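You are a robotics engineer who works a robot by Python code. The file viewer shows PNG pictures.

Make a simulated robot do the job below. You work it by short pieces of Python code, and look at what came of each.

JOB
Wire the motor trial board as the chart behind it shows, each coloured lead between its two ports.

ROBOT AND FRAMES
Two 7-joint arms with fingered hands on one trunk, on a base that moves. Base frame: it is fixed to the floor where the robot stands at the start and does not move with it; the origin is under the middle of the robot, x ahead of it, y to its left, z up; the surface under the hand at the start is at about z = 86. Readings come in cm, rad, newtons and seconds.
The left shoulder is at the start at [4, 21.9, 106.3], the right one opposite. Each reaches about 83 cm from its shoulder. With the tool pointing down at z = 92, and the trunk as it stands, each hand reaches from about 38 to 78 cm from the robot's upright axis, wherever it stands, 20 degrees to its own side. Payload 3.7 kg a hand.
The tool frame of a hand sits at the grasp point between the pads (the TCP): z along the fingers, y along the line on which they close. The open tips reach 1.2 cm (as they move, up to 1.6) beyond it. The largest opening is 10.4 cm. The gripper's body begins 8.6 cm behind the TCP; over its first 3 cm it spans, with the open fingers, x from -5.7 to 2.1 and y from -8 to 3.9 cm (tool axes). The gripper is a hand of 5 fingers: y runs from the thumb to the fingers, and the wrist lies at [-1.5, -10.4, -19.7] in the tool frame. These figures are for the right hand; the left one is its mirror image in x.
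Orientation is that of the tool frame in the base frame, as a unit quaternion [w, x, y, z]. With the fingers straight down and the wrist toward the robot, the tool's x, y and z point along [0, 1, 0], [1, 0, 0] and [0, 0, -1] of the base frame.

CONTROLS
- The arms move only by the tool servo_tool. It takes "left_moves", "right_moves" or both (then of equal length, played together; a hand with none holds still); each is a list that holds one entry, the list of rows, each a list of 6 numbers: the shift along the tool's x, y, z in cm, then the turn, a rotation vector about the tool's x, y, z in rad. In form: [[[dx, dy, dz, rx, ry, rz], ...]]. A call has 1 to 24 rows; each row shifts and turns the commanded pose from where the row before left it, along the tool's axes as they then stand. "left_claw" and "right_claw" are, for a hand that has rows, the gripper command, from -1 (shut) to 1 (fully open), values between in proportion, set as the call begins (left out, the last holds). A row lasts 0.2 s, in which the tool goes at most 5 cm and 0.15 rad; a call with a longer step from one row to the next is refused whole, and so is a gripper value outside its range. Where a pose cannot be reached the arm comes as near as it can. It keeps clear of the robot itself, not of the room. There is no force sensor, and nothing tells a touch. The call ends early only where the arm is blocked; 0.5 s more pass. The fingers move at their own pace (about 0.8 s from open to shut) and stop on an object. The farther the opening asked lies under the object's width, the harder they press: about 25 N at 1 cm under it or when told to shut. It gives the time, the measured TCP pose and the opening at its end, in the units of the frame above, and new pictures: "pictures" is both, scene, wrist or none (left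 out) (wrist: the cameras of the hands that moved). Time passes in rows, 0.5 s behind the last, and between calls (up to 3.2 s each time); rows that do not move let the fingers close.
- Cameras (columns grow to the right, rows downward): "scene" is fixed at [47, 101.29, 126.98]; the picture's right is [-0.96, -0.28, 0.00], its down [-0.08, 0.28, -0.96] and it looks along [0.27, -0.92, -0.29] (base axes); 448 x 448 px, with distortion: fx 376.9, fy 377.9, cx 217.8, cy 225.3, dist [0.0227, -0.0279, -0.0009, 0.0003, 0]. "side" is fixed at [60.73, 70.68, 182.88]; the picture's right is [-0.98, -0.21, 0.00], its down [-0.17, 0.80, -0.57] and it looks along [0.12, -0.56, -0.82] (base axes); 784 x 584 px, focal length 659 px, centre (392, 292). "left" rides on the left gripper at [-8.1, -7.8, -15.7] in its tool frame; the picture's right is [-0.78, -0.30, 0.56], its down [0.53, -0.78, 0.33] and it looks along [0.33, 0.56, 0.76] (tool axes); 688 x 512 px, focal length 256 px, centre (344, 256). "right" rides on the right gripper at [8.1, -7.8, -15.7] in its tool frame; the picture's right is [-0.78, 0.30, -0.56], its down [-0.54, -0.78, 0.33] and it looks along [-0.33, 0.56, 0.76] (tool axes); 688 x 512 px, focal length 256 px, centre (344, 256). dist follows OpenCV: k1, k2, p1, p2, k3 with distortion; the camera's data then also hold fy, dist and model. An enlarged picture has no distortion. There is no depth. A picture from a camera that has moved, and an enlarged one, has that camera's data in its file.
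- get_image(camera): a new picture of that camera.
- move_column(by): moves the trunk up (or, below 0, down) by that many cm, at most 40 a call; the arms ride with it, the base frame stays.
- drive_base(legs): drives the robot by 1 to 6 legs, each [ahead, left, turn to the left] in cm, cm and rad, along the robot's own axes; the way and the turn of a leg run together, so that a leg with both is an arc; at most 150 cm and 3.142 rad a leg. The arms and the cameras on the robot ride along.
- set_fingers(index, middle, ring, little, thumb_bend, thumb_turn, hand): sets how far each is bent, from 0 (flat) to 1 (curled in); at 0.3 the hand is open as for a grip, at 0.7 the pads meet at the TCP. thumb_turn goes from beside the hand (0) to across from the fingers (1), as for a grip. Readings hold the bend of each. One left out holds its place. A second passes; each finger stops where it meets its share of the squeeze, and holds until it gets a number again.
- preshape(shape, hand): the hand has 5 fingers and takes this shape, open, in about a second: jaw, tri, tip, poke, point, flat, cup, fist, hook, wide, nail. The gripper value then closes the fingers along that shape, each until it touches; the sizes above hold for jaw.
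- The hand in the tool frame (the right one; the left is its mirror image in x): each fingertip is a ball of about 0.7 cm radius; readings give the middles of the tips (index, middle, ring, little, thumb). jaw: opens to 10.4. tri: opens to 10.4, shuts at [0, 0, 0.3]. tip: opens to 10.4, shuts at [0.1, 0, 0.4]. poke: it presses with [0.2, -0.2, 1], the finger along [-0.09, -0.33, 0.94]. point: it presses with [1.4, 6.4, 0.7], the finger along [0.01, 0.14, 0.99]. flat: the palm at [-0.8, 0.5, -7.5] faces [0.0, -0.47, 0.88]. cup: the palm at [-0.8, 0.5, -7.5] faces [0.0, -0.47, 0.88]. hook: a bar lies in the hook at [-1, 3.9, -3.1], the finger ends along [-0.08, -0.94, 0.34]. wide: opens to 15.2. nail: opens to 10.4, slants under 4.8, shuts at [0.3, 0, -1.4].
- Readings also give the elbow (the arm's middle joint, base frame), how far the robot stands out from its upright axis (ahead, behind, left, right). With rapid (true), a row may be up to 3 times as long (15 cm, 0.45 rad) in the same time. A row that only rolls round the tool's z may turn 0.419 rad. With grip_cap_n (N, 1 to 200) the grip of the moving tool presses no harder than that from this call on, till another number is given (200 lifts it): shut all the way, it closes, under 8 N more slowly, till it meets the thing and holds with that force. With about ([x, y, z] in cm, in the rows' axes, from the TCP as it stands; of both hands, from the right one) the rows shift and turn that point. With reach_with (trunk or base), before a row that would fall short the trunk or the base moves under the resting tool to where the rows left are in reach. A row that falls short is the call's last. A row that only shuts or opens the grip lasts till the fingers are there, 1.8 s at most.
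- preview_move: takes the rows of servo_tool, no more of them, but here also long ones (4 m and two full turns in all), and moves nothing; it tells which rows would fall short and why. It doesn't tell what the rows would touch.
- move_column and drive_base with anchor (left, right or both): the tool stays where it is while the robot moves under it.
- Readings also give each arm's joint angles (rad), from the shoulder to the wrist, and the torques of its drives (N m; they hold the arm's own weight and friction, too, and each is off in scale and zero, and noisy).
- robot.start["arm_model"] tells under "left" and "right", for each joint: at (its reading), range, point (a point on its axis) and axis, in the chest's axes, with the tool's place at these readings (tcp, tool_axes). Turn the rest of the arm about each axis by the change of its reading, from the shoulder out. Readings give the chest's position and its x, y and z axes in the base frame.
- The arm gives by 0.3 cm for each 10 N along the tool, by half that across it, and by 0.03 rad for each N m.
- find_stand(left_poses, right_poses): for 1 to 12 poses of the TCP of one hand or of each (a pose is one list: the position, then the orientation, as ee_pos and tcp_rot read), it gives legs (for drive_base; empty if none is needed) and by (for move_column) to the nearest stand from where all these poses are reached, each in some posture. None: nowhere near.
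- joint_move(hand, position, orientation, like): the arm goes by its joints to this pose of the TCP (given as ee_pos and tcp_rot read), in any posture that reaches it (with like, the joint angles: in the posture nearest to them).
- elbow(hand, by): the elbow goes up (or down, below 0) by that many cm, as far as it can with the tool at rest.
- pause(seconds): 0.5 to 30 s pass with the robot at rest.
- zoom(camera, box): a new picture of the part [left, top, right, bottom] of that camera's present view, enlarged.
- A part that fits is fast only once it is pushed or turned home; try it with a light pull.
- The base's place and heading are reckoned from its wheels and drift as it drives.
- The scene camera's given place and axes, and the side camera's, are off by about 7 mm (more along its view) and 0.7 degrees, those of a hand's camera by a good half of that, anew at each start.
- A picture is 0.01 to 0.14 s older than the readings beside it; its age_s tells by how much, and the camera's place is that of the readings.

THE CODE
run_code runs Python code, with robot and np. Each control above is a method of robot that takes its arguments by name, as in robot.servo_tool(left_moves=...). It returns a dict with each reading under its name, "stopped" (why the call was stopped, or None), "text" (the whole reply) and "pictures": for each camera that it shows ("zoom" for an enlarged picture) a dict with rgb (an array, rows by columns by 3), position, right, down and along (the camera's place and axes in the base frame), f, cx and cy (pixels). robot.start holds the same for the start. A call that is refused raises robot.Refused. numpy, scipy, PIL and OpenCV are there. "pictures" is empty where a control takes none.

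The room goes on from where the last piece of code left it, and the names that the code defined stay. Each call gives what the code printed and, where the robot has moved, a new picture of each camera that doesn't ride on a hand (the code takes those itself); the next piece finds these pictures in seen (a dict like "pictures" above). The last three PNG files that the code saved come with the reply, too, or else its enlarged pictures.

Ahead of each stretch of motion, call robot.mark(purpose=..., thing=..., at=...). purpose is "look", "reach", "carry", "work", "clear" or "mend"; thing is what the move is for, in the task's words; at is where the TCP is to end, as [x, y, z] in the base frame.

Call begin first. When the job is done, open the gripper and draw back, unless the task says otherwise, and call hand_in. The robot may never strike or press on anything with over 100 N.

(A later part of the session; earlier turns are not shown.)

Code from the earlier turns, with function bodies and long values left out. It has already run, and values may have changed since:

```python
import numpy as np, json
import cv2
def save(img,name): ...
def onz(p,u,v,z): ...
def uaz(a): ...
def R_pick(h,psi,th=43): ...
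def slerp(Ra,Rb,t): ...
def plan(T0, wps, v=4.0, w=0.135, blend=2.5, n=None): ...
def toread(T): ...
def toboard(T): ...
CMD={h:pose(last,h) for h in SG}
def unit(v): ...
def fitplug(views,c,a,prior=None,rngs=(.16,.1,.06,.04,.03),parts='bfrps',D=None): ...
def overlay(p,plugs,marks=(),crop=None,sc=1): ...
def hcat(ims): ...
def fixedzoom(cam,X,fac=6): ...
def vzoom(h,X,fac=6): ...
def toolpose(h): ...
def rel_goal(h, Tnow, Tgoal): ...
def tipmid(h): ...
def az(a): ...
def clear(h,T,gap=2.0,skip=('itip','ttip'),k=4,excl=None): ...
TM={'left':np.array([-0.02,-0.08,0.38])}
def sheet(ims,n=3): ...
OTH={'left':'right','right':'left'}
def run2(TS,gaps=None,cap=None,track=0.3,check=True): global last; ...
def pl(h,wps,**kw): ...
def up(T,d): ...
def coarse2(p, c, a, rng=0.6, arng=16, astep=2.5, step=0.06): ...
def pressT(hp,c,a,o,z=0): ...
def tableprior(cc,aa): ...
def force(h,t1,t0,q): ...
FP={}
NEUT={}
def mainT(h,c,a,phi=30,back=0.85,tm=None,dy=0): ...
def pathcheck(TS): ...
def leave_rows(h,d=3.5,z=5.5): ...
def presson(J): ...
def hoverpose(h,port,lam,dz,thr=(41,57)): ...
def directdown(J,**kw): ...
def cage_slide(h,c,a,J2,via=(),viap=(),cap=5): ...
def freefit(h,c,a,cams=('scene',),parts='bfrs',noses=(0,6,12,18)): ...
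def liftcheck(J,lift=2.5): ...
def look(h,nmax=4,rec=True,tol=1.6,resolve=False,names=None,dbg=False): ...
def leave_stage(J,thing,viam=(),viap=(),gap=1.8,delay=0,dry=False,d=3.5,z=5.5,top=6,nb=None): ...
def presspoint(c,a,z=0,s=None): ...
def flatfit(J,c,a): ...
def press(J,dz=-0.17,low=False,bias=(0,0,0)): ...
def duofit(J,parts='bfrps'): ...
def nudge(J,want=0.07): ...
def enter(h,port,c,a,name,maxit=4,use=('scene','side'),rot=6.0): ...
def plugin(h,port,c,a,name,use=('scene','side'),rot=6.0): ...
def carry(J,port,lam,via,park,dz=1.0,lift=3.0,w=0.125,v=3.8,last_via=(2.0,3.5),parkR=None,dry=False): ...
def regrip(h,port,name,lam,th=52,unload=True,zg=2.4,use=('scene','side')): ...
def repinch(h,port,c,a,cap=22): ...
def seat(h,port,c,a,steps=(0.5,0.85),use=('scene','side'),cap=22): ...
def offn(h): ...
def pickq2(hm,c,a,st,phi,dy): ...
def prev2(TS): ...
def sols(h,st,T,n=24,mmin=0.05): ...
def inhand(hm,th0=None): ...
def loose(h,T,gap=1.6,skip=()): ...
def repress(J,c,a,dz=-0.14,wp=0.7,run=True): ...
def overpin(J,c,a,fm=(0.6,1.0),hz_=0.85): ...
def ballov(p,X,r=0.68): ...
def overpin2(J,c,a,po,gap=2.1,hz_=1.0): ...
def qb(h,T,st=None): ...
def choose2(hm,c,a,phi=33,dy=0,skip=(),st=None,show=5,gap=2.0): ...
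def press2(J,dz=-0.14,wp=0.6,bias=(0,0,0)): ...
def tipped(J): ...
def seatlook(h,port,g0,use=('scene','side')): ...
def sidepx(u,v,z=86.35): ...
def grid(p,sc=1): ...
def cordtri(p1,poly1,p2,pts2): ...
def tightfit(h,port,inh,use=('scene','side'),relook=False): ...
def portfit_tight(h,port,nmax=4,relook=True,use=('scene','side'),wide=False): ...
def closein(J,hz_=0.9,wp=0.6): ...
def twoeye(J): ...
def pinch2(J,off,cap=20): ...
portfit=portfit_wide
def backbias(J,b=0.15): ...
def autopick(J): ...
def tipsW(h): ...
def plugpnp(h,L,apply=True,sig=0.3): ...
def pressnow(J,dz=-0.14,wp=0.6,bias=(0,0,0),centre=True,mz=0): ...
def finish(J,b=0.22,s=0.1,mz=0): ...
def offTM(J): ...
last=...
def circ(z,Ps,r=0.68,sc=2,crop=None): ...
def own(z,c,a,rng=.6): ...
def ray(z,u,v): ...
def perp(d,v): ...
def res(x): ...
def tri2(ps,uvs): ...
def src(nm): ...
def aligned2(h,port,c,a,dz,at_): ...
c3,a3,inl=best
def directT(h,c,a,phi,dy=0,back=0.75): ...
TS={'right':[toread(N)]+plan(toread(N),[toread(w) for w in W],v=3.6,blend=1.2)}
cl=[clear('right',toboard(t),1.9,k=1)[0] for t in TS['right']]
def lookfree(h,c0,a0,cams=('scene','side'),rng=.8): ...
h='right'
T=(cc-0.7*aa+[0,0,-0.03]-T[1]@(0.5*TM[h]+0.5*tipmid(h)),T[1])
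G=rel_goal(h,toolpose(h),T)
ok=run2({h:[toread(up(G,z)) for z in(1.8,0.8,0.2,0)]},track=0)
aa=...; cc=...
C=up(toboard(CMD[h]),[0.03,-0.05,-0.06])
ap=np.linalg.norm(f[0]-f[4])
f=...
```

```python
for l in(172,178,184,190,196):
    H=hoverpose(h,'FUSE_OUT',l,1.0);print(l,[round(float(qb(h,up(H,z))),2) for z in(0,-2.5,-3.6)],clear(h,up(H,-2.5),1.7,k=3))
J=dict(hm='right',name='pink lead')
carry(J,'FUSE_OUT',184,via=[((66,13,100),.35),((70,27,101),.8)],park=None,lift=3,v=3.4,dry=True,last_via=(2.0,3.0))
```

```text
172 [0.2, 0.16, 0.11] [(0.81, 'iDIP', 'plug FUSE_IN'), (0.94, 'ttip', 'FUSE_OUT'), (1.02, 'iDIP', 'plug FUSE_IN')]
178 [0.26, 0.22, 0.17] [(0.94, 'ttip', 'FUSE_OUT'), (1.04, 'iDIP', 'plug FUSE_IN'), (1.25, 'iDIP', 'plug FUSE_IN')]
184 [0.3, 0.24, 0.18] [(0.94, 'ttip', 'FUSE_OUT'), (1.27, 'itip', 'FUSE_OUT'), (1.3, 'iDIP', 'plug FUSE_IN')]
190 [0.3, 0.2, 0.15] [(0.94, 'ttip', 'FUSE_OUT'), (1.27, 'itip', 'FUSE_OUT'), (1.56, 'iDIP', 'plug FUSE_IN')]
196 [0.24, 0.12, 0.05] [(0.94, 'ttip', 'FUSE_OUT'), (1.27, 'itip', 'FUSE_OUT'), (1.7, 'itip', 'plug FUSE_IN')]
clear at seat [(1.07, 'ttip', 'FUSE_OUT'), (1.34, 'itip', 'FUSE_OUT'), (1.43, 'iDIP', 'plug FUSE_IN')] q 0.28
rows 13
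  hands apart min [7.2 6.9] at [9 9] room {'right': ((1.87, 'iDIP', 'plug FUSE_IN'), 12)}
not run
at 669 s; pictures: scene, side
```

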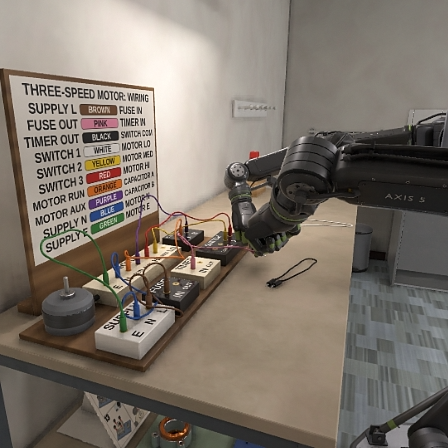

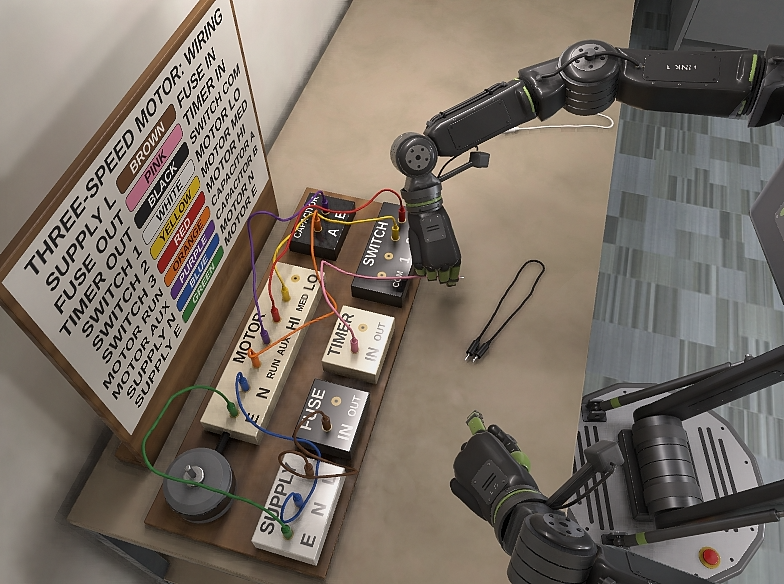

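```python
ok=carry(J,'FUSE_OUT',184,via=[((66,13,100),.35),((70,27,101),.8)],park=None,lift=3,v=3.4,last_via=(2.0,3.0))
if ok:
    c,a,im=portfit(h,'FUSE_OUT');save(im,'a.png')
```

```text
clear at seat [(1.07, 'ttip', 'FUSE_OUT'), (1.34, 'itip', 'FUSE_OUT'), (1.43, 'iDIP', 'plug FUSE_IN')] q 0.28
rows 13
  hands apart min [7.2 6.9] at [9 9] room {'right': ((1.87, 'iDIP', 'plug FUSE_IN'), 12)}
right t 672.7 at [77.86 30.8  95.02] err [ 0.02 -0.05 -0.11] [ 0.18  0.1  -0.02] gap 0.68 q [ 1.36 -0.1  -1.77  0.72  0.53 -0.23 -0.04] chest z 121.52
tips [0.22 1.06 0.39] [ 0.3  -0.93  0.26] apart 2.00
look right 1 -> 1 shift [ 0.05 -0.05 -0.16] [-0.02 -0.01 -0.01] rms 0.81
in hand [0.73 0.18 0.68] [ 0.88 -0.02  0.48] th 28 off [-0.04  0.13  0.08] along 0.58 [0.62 0.79 0.31] 
 tip-port [-0.24  0.17  0.74] axis [-0.07  0.04 -1.  ]
at 673 s; pictures: scene, side, a.png
```

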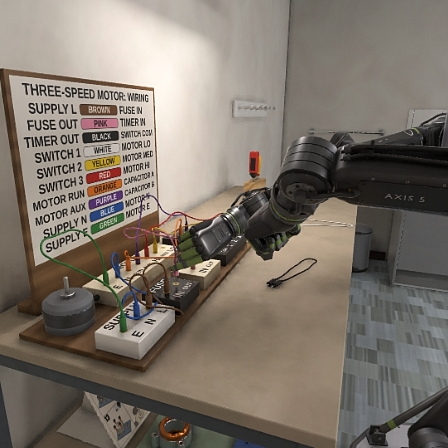

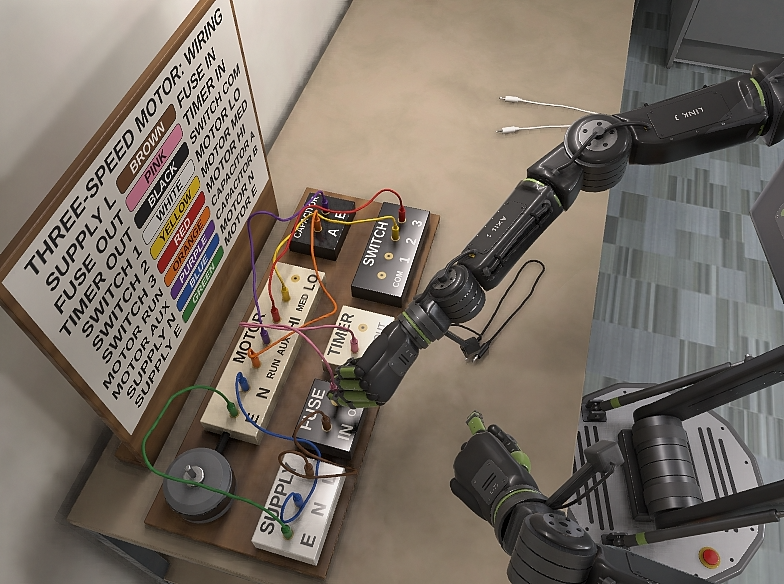

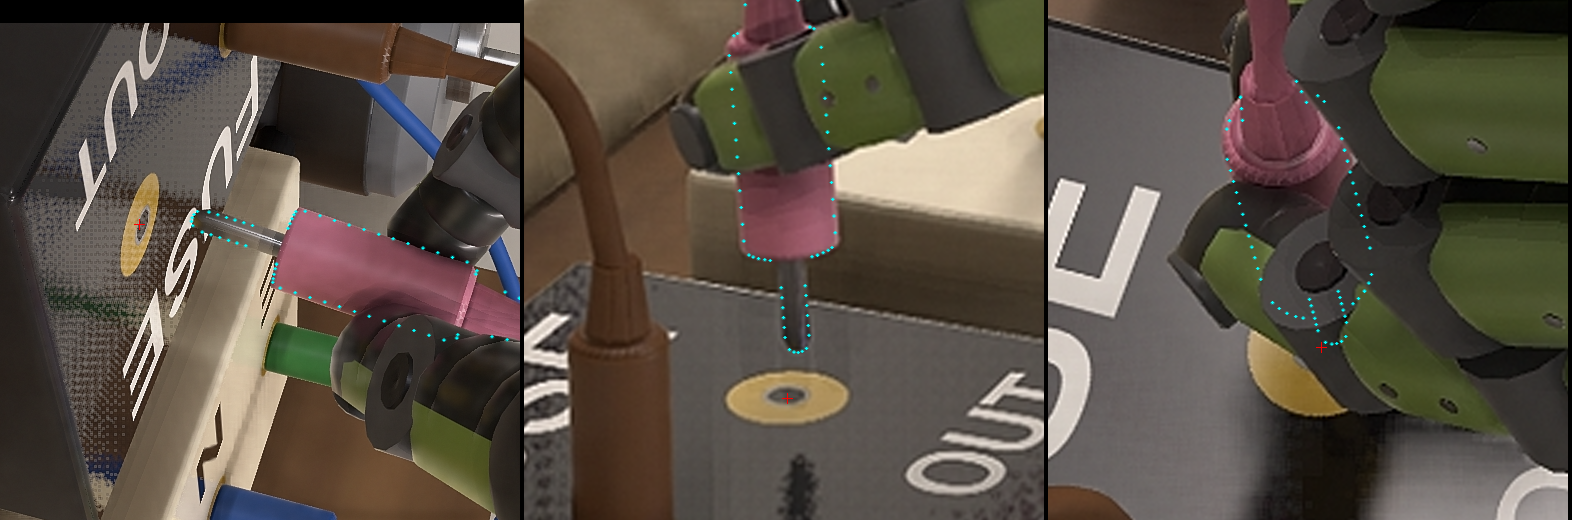

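```python
ok,c,a=plugin(h,'FUSE_OUT',c,a,'pink lead',use=('scene',),rot=8)
```

```text
right t 673.5 at [78.08 30.71 94.48] err [-0.01  0.05 -0.08] [0.07 0.06 0.08] gap 0.68 q [ 1.35 -0.1  -1.78  0.69  0.53 -0.21 -0.05] chest z 121.52
look right 1 -> 1 shift [ 0.05 -0.   -0.12] [-0.02 -0.01 -0.01] rms 0.64
in hand [0.72 0.18 0.7 ] [ 0.88 -0.    0.48] th 28 off [-0.05  0.11  0.1 ] along 0.58 [0.74 0.77] 
 tip-port [-0.03  0.11  0.16] axis [-0.07  0.06 -1.  ]
right t 674.5 at [78.24 30.58 93.9 ] err [ 0.15 -0.02 -0.05] [ 0.13  0.07 -0.02] gap 0.68 q [ 1.32 -0.11 -1.72  0.67  0.56 -0.21 -0.14] chest z 121.37
look right 0 -> 1 shift [ 0.03  0.03 -0.17] [-0.01  0.   -0.01] rms 0.55
in hand [0.7  0.16 0.65] [ 0.88 -0.    0.48] th 29 off [-0.02  0.08  0.03] along 0.55 [0.59 0.77] 
 tip-port [ 0.02  0.02 -0.28] axis [-0.07  0.07 -1.  ]
right t 675.6 at [77.97 30.89 92.95] err [0.11 0.21 0.62] [ 0.28 -0.19  0.18] gap 0.67 q [ 1.28 -0.13 -1.7   0.62  0.52 -0.18 -0.14] chest z 121.33
look right 0 -> 1 shift [ 0.07 -0.   -0.02] [-0.02 -0.02 -0.01] rms 0.74
  gap 0.46 top leans [2.5 0.7] [0.66 0.73] off [-0.01  0.05 -0.  ] along 0.49 read-cmd [0.11 0.21 0.62] fgap 0.67 | others [(np.float64(0.46), np.float64(0.66)), (np.float64(-0.05), np.float64(0.48)), (np.float64(0.16), np.float64(0.59)), (np.float64(0.4), np.float64(0.64)), (np.float64(0.46), np.float64(0.61)), (np.float64(0.47), np.float64(0.68)), (np.float64(0.77), np.float64(0.36))]
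right t 676.5 at [77.61 30.86 92.46] err [-0.08  0.29  0.98] [ 0.34 -0.51  0.33] gap 0.67 q [ 1.26 -0.13 -1.68  0.61  0.49 -0.17 -0.14] chest z 121.29
look right 0 -> 0 shift [-0.02  0.16 -0.1 ] [0. 0. 0.] rms 0.00
  gap -0.05 top leans [0.3 0. ] [0.7  0.64] off [-0.    0.05 -0.  ] along 0.40 read-cmd [-0.08  0.29  0.98] fgap 0.67 | others [(np.float64(-0.05), np.float64(0.7)), (np.float64(0.0), np.float64(0.52)), (np.float64(0.06), np.float64(0.39)), (np.float64(0.22), np.float64(0.27)), (np.float64(0.37), np.float64(0.25)), (np.float64(0.75), np.float64(0.2)), (np.float64(0.82), np.float64(0.25))]
  force [-2.62 -2.36 17.69]
right t 677.5 at [77.64 30.88 92.79] err [ 0.18  0.   -0.2 ] [-0.29  0.21  0.02] gap 0.65 q [ 1.28 -0.11 -1.67  0.67  0.49 -0.22 -0.14] chest z 121.33
look right 0 -> 1 shift [-0.02  0.13 -0.21] [ 0.01  0.01 -0.  ] rms 0.41
  gap 0.02 top leans [-1.  -1.4] [0.7 0.7] off [-0.03 -0.02 -0.  ] along 0.54 read-cmd [ 0.18 -0.   -0.2 ] fgap 0.65 | others [(np.float64(0.02), np.float64(0.7)), (np.float64(0.02), np.float64(0.7)), (np.float64(0.04), np.float64(0.64)), (np.float64(0.25), np.float64(0.34)), (np.float64(0.46), np.float64(0.34)), (np.float64(0.52), np.float64(0.39)), (np.float64(0.91), np.float64(0.34))]
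entered True gap 0.02 ['CAP_B', 'M_AUX', 'M_RUN', 'CAP_A', 'SUP_E', 'M_E', 'SW_2', 'M_MED', 'SUP_N', 'M_N', 'FUSE_IN', 'SUP_L', 'SW_3', 'M_HI', 'TIM_IN', 'FUSE_OUT']
at 678 s; pictures: scene, side, a.png
```

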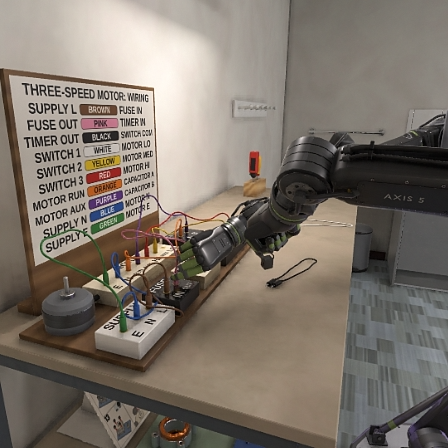

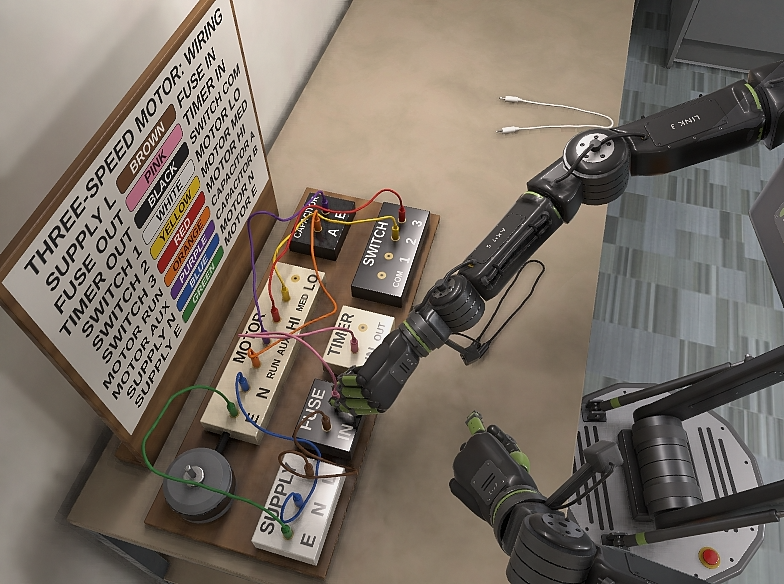

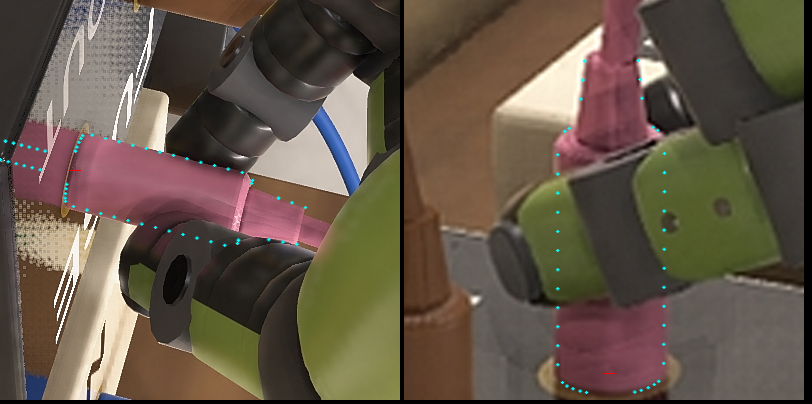

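```python
look('left',4)
X=(FP['black'][0][0]+FP['black'][1][0])/2;vs=[vzoom('left',X,6),fixedzoom('scene',X),fixedzoom('side',X)]
out=[]
for c_,a_ in FP['black']:
    r_=fitplug(vs,c_,a_,prior=tableprior,rngs=(.15,.1,.06,.04,.03));print(r_,az(r_[1]));out.append(r_[:2])
save(hcat([overlay(p,out,crop=(X,200),sc=s) for p,s in zip(vs,(1.5,2,2))]),'a.png')
c0,a0=FP['black'][0];c1,a1=FP['black'][1];n=np.cross(unit(a0+a1),[0,0,1.]);print('n',n,(c0-c1)@n,(c0-c1)@unit(a0+a1))
cN=c0+1.8*n;po=choose2('right',cN,a0,33,0,skip=(('black',0),))
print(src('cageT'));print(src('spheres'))
```

```text
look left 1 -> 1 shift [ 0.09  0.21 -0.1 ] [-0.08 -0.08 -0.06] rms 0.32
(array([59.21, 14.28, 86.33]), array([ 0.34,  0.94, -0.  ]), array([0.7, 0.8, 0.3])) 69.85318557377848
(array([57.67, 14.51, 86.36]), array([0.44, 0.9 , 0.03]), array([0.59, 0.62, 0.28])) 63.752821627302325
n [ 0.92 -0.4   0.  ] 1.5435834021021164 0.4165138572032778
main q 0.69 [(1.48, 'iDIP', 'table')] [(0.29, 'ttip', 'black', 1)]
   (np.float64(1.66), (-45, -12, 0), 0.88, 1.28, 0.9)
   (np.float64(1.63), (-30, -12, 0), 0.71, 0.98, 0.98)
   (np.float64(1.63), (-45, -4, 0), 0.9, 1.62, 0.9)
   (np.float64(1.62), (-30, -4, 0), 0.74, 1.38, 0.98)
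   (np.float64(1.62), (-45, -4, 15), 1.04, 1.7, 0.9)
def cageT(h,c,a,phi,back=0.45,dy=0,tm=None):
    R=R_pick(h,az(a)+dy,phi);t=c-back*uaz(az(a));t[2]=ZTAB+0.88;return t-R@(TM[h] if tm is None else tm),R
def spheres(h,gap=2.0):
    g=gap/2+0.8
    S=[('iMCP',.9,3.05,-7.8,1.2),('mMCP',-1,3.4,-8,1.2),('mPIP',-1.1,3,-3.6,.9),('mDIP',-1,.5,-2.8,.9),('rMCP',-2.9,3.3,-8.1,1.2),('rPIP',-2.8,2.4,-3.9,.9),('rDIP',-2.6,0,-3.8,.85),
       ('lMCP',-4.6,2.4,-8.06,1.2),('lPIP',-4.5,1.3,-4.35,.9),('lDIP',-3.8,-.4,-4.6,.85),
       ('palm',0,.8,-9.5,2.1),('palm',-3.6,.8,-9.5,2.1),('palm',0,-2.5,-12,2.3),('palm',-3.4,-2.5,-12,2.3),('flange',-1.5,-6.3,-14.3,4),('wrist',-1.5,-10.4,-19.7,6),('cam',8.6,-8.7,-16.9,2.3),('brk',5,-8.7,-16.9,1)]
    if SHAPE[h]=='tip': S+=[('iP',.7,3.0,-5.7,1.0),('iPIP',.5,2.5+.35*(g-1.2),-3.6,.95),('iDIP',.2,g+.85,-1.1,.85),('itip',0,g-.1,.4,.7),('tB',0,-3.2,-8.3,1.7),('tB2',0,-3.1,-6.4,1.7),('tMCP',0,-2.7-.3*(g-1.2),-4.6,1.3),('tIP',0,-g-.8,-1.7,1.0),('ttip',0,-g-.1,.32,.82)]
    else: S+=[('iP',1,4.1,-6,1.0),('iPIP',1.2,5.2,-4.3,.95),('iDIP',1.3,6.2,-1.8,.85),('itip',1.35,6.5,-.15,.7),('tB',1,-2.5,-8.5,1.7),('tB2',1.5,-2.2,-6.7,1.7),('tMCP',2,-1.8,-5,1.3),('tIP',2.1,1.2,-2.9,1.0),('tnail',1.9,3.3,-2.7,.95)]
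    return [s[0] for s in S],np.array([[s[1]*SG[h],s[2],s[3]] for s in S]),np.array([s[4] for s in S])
at 678 s; pictures: a.png
```

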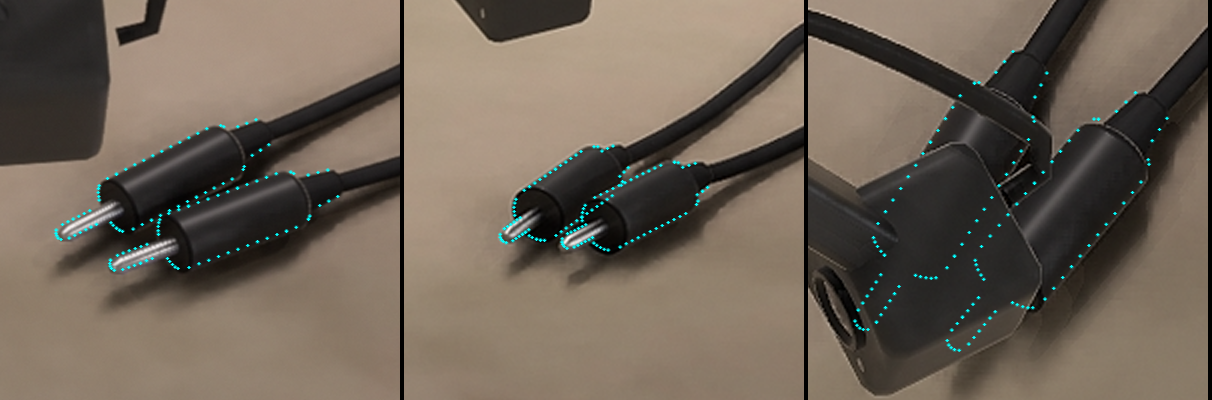

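```python
FP['black']=out;(c0,a0),(c1,a1)=out;am_=uaz(68);n=np.cross(am_,[0,0,1.]);hm,hp='right','left'
R=R_pick(hm,68,33);TH=np.array([0,-1.72,0.3]);p0=c0-1.0*am_-0.85*n;p0[2]=88.7;Tm=(p0-R@TH,R)
cN=c0+1.8*n;J=dict(hm='right',c=cN,a=a0,phi=33,dy=0,name='black lead',side=0.0,po=(-42,-12,0))
Tp=pressT(hp,cN+0.8*a0,a0,J['po']);N=NEUT[hm]
W=leave_rows(hm,4.0,5.0)+[(np.array([64,21,100.]),slerp(N[1],R,.5)),up(Tm,5),Tm]
A_=[toread(N)]+plan(toread(N),[toread(w) for w in W],v=4,blend=1.3)
Wp=[up(Tp,-Tp[1][:,1]*[1,1,0]*3+[0,0,8]),up(Tp,2.4)];delay=9;n_=max(len(pl(hp,Wp)),len(A_)-delay);B_=[CMD[hp]]*delay+pl(hp,Wp,n=n_)
TS={hm:A_,hp:B_};d,e=pathcheck(TS);print(len(A_),len(B_),[clear(hm,toboard(t),1.9,k=1)[0] for t in A_[:5]],loose(hm,Tm,1.9))
if d[0]>1.5 and d[1]>0.6:
    robot.mark(purpose='reach',thing='black lead',at=Tm[0].tolist())
    ok=run2(TS,gaps={hm:1.9},cap=20)
    if ok:
        look(hp,3);look(hm,4);vs=[vzoom(hm,X,6),vzoom(hp,X,6),fixedzoom('scene',X)];out=[]
        for c_,a_ in FP['black']:
            r_=own(vs[0],c_,a_,.3);print(r_,az(r_[1]));out.append(r_[:2])
        mk=[tipsW(hp)[0],tipsW(hm)[0],tipsW(hm)[4]];print(mk)
        save(hcat([overlay(p,out,mk,crop=(X,240),sc=s) for p,s in zip(vs,(1,1,2))]),'a.png')
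```

```text
hands apart min [4.8 2.6] at [ 3 18] room {'right': ((0.13, 'itip', 'plug FUSE_OUT'), 0), 'left': ((4.06, 'mDIP', 'table'), 22)}
23 23 [(0.33, 'itip', 'plug FUSE_OUT'), (1.42, 'ttip', 'FUSE_OUT'), (3.5, 'ttip', 'FUSE_OUT'), (6.35, 'ttip', 'FUSE_OUT'), (7.14, 'ttip', 'TIM_OUT')] [(1.03, 'ttip', 'black', 1), (1.18, 'ttip', 'black', 0)]
right t 683.4 at [59.65 13.77 89.2 ] err [0.08 0.03 0.11] [-0.19  0.04  0.11] gap 2.01 q [ 0.49  0.23 -0.84  1.88 -0.09 -1.46  1.66] chest z 121.32
left t 683.4 at [58.29 22.81 87.94] err [-0.08  0.23 -0.09] [-0.05  0.07 -0.14] gap 9.58 q [ 1.26  0.77 -1.68  1.7   1.21 -0.43  0.11] chest z 121.32
look left 1 -> 1 shift [ 0.11  0.21 -0.02] [-0.08 -0.11 -0.01] rms 0.55
look right 4 -> 4 shift [0.1  0.01 0.08] [ 0.   -0.08 -0.24] rms 0.84
(array([59.28, 14.32, 86.33]), array([ 0.29,  0.96, -0.  ]), array([0.41])) 73.28536028008283
(array([57.4 , 14.67, 86.36]), array([0.44, 0.9 , 0.03]), array([0.44])) 63.928515863994775
[array([61.95, 17.  , 88.96]), array([61.35, 12.61, 88.89]), array([58.28, 13.92, 88.92])]
at 683 s; pictures: scene, side, a.png
```

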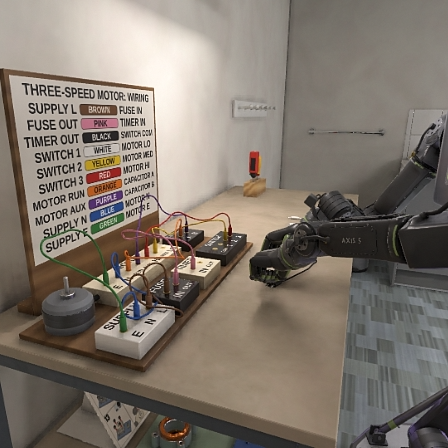

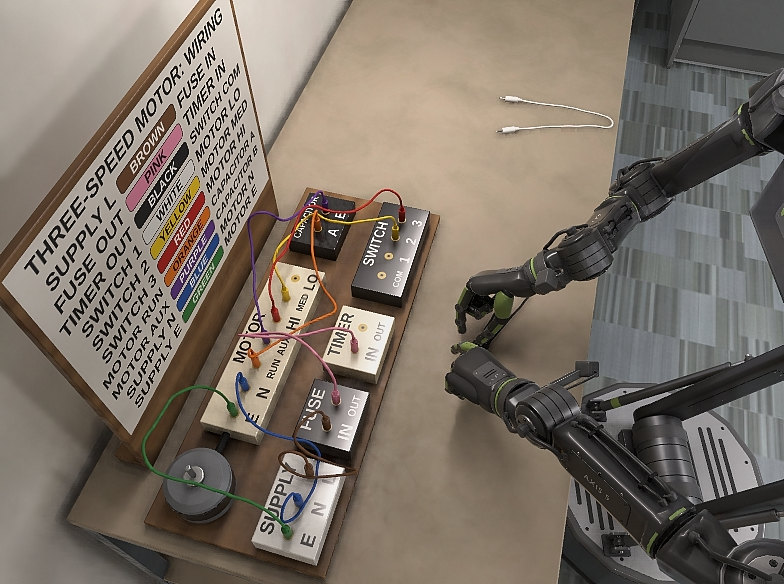

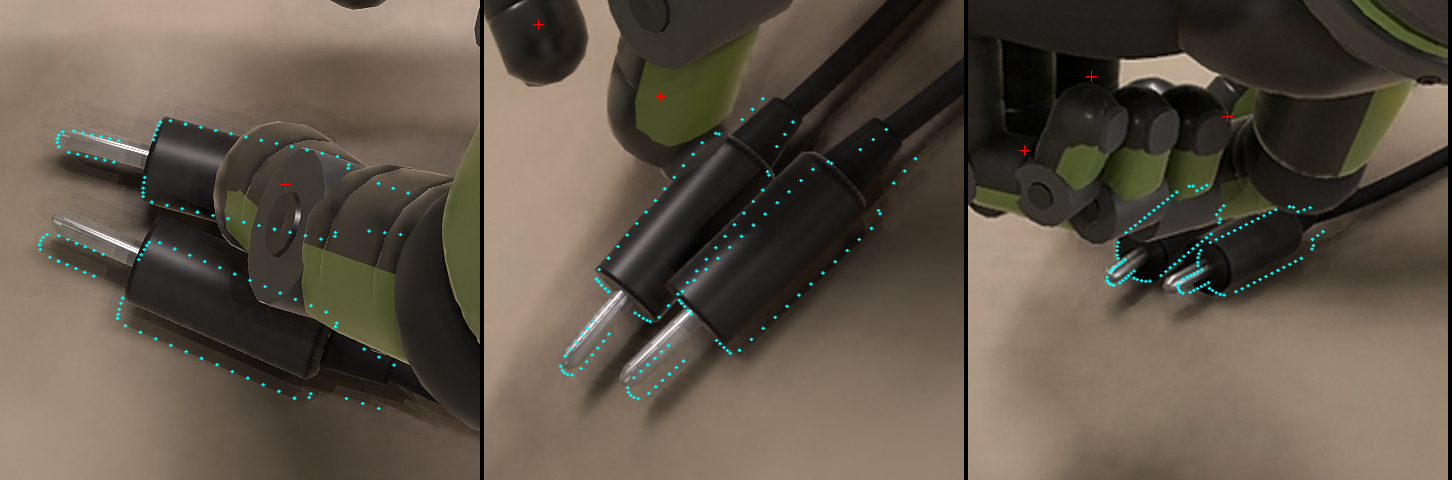

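```python
out=[]
for c_,a_ in FP['black']:
    r_=fitplug(vs[:2],c_,a_,prior=tableprior,rngs=(.08,.06,.04,.03));print(r_,az(r_[1]));out.append(r_[:2])
save(hcat([overlay(p,out,mk,crop=(X,330),sc=1.5) for p in vs[:2]]),'a.png')
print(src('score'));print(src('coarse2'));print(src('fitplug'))
```

```text
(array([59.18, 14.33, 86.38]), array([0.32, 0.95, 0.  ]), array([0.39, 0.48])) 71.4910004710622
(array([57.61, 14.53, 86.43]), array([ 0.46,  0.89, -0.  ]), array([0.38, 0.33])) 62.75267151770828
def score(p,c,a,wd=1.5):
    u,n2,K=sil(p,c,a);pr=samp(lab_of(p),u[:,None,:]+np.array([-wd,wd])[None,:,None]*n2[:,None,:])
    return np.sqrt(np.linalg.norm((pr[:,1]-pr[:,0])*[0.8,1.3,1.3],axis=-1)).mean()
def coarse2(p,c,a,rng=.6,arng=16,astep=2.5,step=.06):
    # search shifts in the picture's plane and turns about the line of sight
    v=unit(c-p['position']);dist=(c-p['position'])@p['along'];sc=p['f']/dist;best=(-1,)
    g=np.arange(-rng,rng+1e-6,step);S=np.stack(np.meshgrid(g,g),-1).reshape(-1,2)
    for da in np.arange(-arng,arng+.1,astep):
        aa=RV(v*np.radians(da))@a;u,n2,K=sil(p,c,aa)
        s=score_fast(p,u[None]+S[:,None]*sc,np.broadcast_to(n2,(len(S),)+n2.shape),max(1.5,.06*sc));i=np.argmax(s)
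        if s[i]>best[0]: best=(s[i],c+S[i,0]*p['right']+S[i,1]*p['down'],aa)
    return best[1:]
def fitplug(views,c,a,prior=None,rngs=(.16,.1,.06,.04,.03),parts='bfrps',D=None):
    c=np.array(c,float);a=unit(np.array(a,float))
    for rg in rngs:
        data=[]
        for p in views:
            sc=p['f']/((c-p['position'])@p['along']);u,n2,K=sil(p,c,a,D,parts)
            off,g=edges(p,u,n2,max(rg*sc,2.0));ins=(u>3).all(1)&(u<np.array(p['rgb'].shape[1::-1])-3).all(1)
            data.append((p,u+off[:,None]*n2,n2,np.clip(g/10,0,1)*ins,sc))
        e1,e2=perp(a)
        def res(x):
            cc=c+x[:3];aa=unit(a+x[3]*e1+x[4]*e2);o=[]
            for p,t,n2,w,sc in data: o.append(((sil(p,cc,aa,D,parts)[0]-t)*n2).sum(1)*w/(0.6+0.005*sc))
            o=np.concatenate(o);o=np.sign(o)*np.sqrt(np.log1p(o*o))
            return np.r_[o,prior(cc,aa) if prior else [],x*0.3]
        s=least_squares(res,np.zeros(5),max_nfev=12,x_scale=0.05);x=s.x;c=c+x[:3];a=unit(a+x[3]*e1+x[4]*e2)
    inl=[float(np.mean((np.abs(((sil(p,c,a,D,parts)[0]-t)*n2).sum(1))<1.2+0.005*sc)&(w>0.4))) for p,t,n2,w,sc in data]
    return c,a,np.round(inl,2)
at 683 s; pictures: a.png
```

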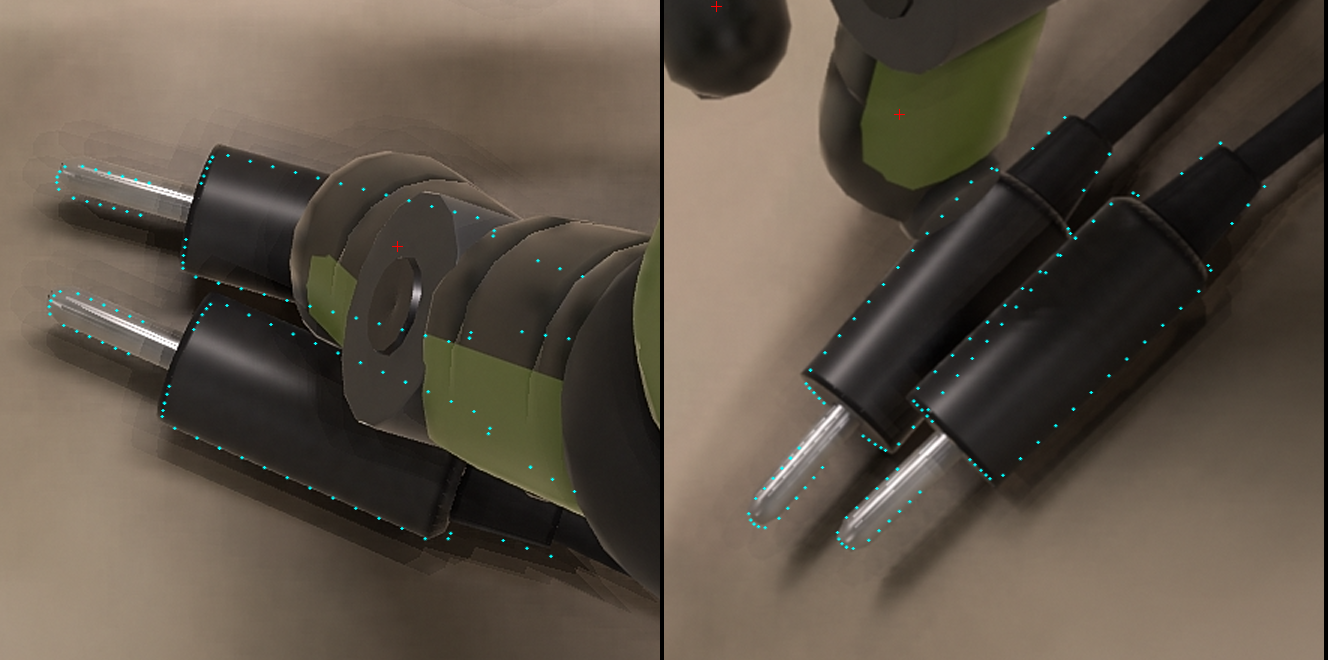

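```python
FP['black']=out;(c0,a0),(c1,a1)=out
t0=tipsW(hm)[4];C=toboard(CMD[hm]);pts=[(-1.05,-.8,88.0),(-1.0,-.8,87.47),(-.55,-.73,87.3),(-.1,-.6,87.1),(.3,-.42,86.92),(.05,-.17,86.8),(-.35,.15,86.77),(-.55,.5,86.77)]
rows=[toread(up(C,np.r_[(c0+s*am_+l*n)[:2],z]-t0)) for s,l,z in pts]
robot.mark(purpose='work',thing='black lead, its two plugs parted',at=toboard(rows[-1])[0].tolist())
tq0=np.array(last[hm+'_joint torques']);ok=run2({hm:rows},track=0)
print(force(hm,last[hm+'_joint torques'],tq0,np.array(last[hm+'_joint angles'])),last['right_fingertips'])
look(hp,3);look(hm,4);vs=[vzoom(hm,X+n,6),vzoom(hp,X+n,6),fixedzoom('scene',X)];mk=[tipsW(hp)[0],tipsW(hm)[0],tipsW(hm)[4]];print(mk)
save(hcat([overlay(p,[],mk) for p in vs[:2]]),'a.png')
```

```text
right t 685.5 at [60.81 13.44 87.21] err [ 0.06 -0.03  0.23] [ 0.05  0.02 -0.  ] gap 2.06 q [ 0.47  0.24 -0.83  1.82 -0.1  -1.37  1.66] chest z 121.32
[0.93 2.74 2.38] [[-0.03, 1.63, 0.35], [-0.87, -0.42, -4.75], [-2.47, -0.64, -5.49], [-3.68, -0.71, -6.12], [0.12, -1.79, 0.38]]
look left 2 -> 2 shift [ 0.08  0.24 -0.01] [-0.09 -0.11 -0.06] rms 0.59
look right 4 -> 4 shift [0.03 0.09 0.11] [-0.   -0.11 -0.2 ] rms 0.57
[array([61.9 , 17.04, 88.98]), array([62.36, 12.29, 86.89]), array([59.25, 13.71, 86.94])]
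at 686 s; pictures: scene, side, a.png
```

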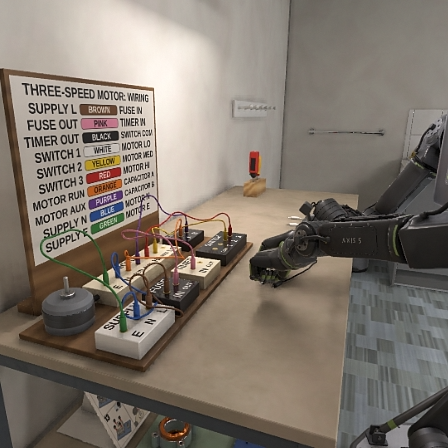

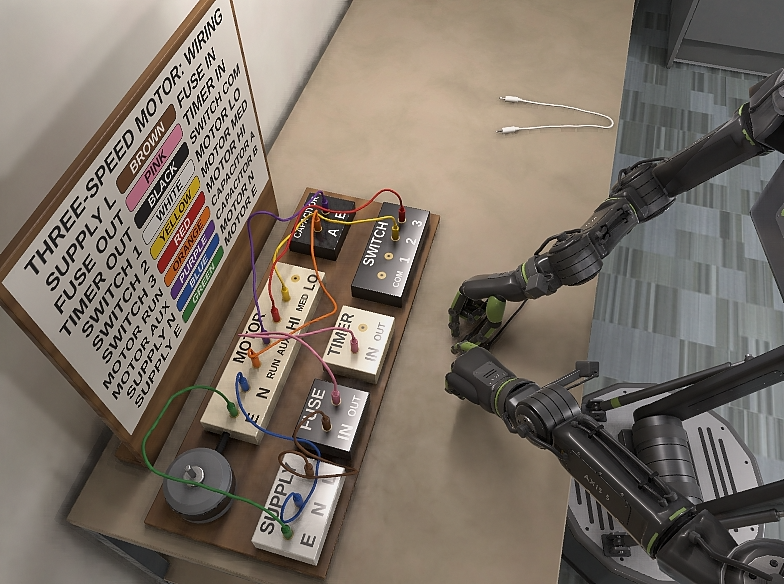

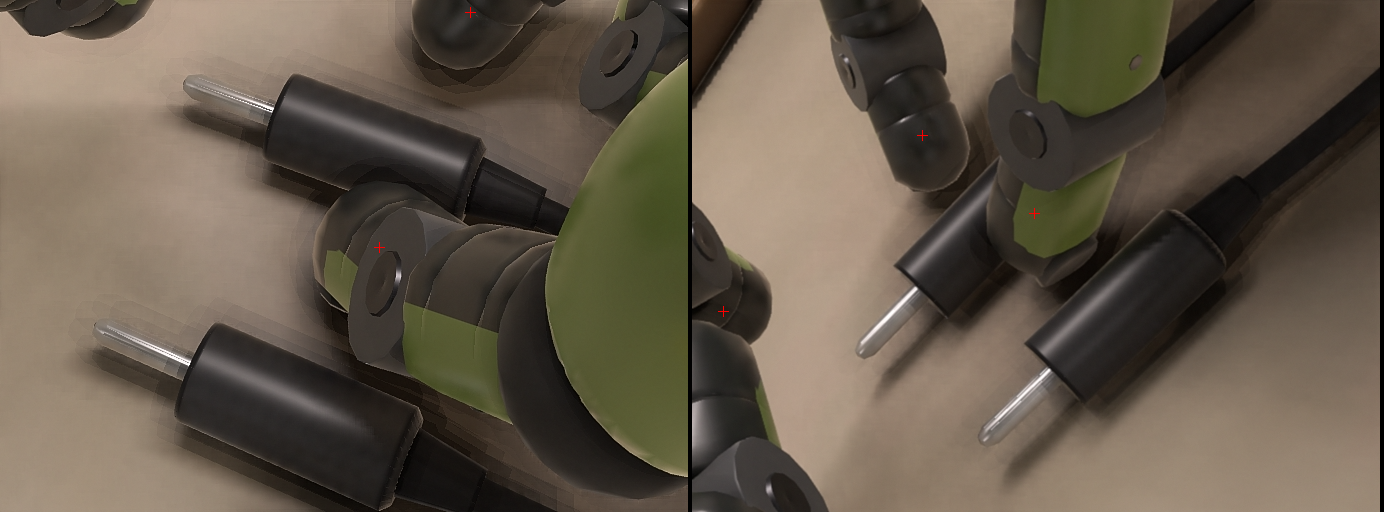

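```python
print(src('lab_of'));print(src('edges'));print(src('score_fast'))
im=vs[0]['rgb'].astype(float)
for nm,(u,v) in dict(plug=(330,155),plugtop=(330,95),shadow=(300,180),shadow2=(280,450),table=(150,200),finger=(345,205),pin=(230,100)).items(): print(nm,im[v-1:v+2,u-1:u+2].mean((0,1)).round())
def init2(p,tip,rear):
    t=onz(p,*tip,86.36);r=onz(p,*rear,86.36);a=unit(t-r);return t-2.75*a,a
g0=init2(vs[0],(184,83),(476,180));g1=init2(vs[0],(94,328),(405,458));out=[]
for g in(g0,g1):
    r_=fitplug(vs[:2],*g,prior=tableprior,rngs=(.1,.06,.04,.03));print(g,r_,az(r_[1]));out.append(r_[:2])
save(hcat([overlay(p,out,mk) for p in vs[:2]]),'a.png')
```

```text
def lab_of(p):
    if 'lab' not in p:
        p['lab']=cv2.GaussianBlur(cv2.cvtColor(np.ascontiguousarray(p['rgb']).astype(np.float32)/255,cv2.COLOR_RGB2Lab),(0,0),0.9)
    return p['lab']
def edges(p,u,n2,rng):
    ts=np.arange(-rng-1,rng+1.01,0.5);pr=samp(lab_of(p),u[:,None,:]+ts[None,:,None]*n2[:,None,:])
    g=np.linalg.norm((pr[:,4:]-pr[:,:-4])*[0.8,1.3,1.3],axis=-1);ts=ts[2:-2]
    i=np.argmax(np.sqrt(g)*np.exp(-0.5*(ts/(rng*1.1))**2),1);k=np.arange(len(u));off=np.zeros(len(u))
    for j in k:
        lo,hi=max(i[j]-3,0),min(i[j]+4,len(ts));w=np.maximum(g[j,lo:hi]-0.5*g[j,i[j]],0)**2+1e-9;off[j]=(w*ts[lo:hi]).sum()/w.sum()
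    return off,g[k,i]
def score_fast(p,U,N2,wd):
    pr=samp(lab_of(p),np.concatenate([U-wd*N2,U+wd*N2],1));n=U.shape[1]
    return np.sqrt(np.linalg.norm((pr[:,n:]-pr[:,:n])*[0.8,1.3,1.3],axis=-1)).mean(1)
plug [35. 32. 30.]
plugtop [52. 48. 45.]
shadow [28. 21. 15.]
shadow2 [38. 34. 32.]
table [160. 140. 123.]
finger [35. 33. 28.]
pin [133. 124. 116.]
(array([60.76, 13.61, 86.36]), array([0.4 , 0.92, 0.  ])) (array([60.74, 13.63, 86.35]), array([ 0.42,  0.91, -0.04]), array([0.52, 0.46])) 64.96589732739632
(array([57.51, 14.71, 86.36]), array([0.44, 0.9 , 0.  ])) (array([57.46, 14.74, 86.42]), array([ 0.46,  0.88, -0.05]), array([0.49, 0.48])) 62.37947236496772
at 686 s; pictures: a.png
```

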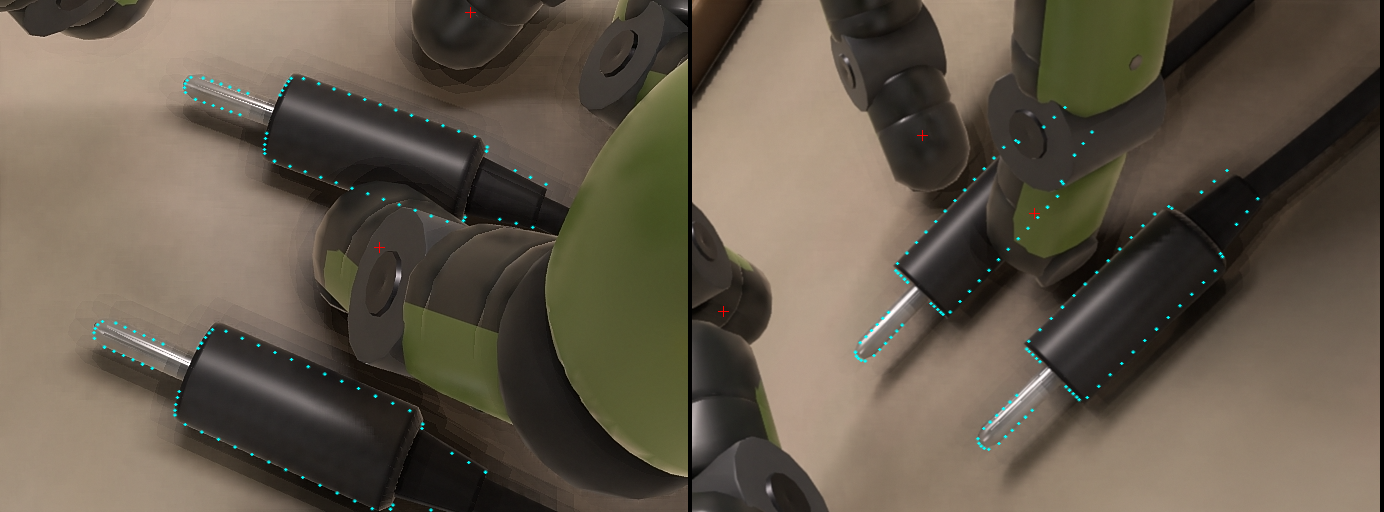

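```python
DARK=True
def lab_of(p):
    key='labd' if DARK else 'lab'
    if key not in p:
        im=np.ascontiguousarray(p['rgb']).astype(np.float32);L=cv2.GaussianBlur(cv2.cvtColor(im/255,cv2.COLOR_RGB2Lab),(0,0),0.9)
        if DARK:
            g=cv2.GaussianBlur(im,(0,0),1.1);s=g.sum(2);sat=(g[...,0]-g[...,2])/(s+10)
            L=L.copy();L[...,0]*=0.6;L[...,1]=22/(1+np.exp(np.clip((sat-0.095)/0.02,-30,30)))/(1+np.exp(np.clip((s/3-85)/12,-30,30)))
        p[key]=L
    return p[key]
FP['black']=out;c0,a0=out[0];a0=uaz(az(a0));J.update(c=c0,a=a0);J['c'][2]=86.35
flatfit(J,J['c'],a0);im0=cv2.imread('a.png')[...,::-1]
def closein2(J,hz_=0.9,wp=0.55):
    hm=J['hm'];hp=OTH[hm];cm,am,_=J['fit'][hm];cp,ap,ip=J['fit'][hp]
    Tm=mainT(hm,cm,am,J['phi'],back=0.85,tm=tipmid(hm),dy=J['dy']);gm=rel_goal(hm,toolpose(hm),Tm);Cm=toboard(CMD[hm])
    d=wp*presspoint(cp,ap,hz_)+(1-wp)*presspoint(cm,am,hz_)-tipsW(hp)[0];Cp=toboard(CMD[hp]);print('main by',gm[0]-Cm[0],'presser by',d,loose(hm,Tm,2.0,skip=(('black',0),)))
    robot.mark(purpose='reach',thing=J['name'],at=Tm[0].tolist())
    if not run2({hm:[toread((Cm[0]+(gm[0]-Cm[0])*f,slerp(Cm[1],gm[1],f))) for f in(.5,1,1)],hp:[toread(up(Cp,d*f)) for f in(.4,.8,1)]},track=0): return False
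    look(hp,2,rec=False);look(hm,3);flatfit(J,cm,am);e=[presspoint(*J['fit'][k][:2])-tipsW(hp)[0] for k in (hm,hp)];print('press point - tip',e);return True
if all(np.linalg.norm(J['fit'][k][0]-J['c'])<0.2 for k in(hm,hp)):
    closein2(J);save(sheet([im0,cv2.imread('a.png')[...,::-1]],1),'a.png')
```

```text
right [60.75 13.64 86.35] 64.8 [0.54]
left [60.7  13.59 86.35] 67.5 [0.67]
main by [-0.32  0.1  -0.14] presser by [-0.22 -1.23 -1.29] [(0.3, 'ttip', 'black', 1), (41.48, 'lMCP', 'white', 1)]
right t 686.6 at [60.5  13.52 87.32] err [ 0.07 -0.05  0.49] [0.02 0.01 0.01] gap 1.66 q [ 0.46  0.21 -0.83  1.82 -0.15 -1.42  1.7 ] chest z 121.32
left t 686.6 at [58.01 21.38 86.73] err [-0.12 -0.04  0.01] [-0.03  0.05 -0.1 ] gap 9.58 q [ 1.22  0.73 -1.66  1.69  1.12 -0.43  0.18] chest z 121.32
look left 1 -> 1 shift [ 0.06  0.17 -0.11] [-0.02 -0.04 -0.08] rms 0.35
look right 4 -> 4 shift [-0.01  0.08 -0.02] [-0.04 -0.04 -0.24] rms 0.43
right [60.8  13.63 86.35] 63.7 [0.52]
left [60.91 13.57 86.35] 66.7 [0.51]
press point - tip [array([ 0.  ,  0.19, -0.86]), array([-0.  ,  0.18, -0.86])]
at 687 s; pictures: scene, side, a.png
```

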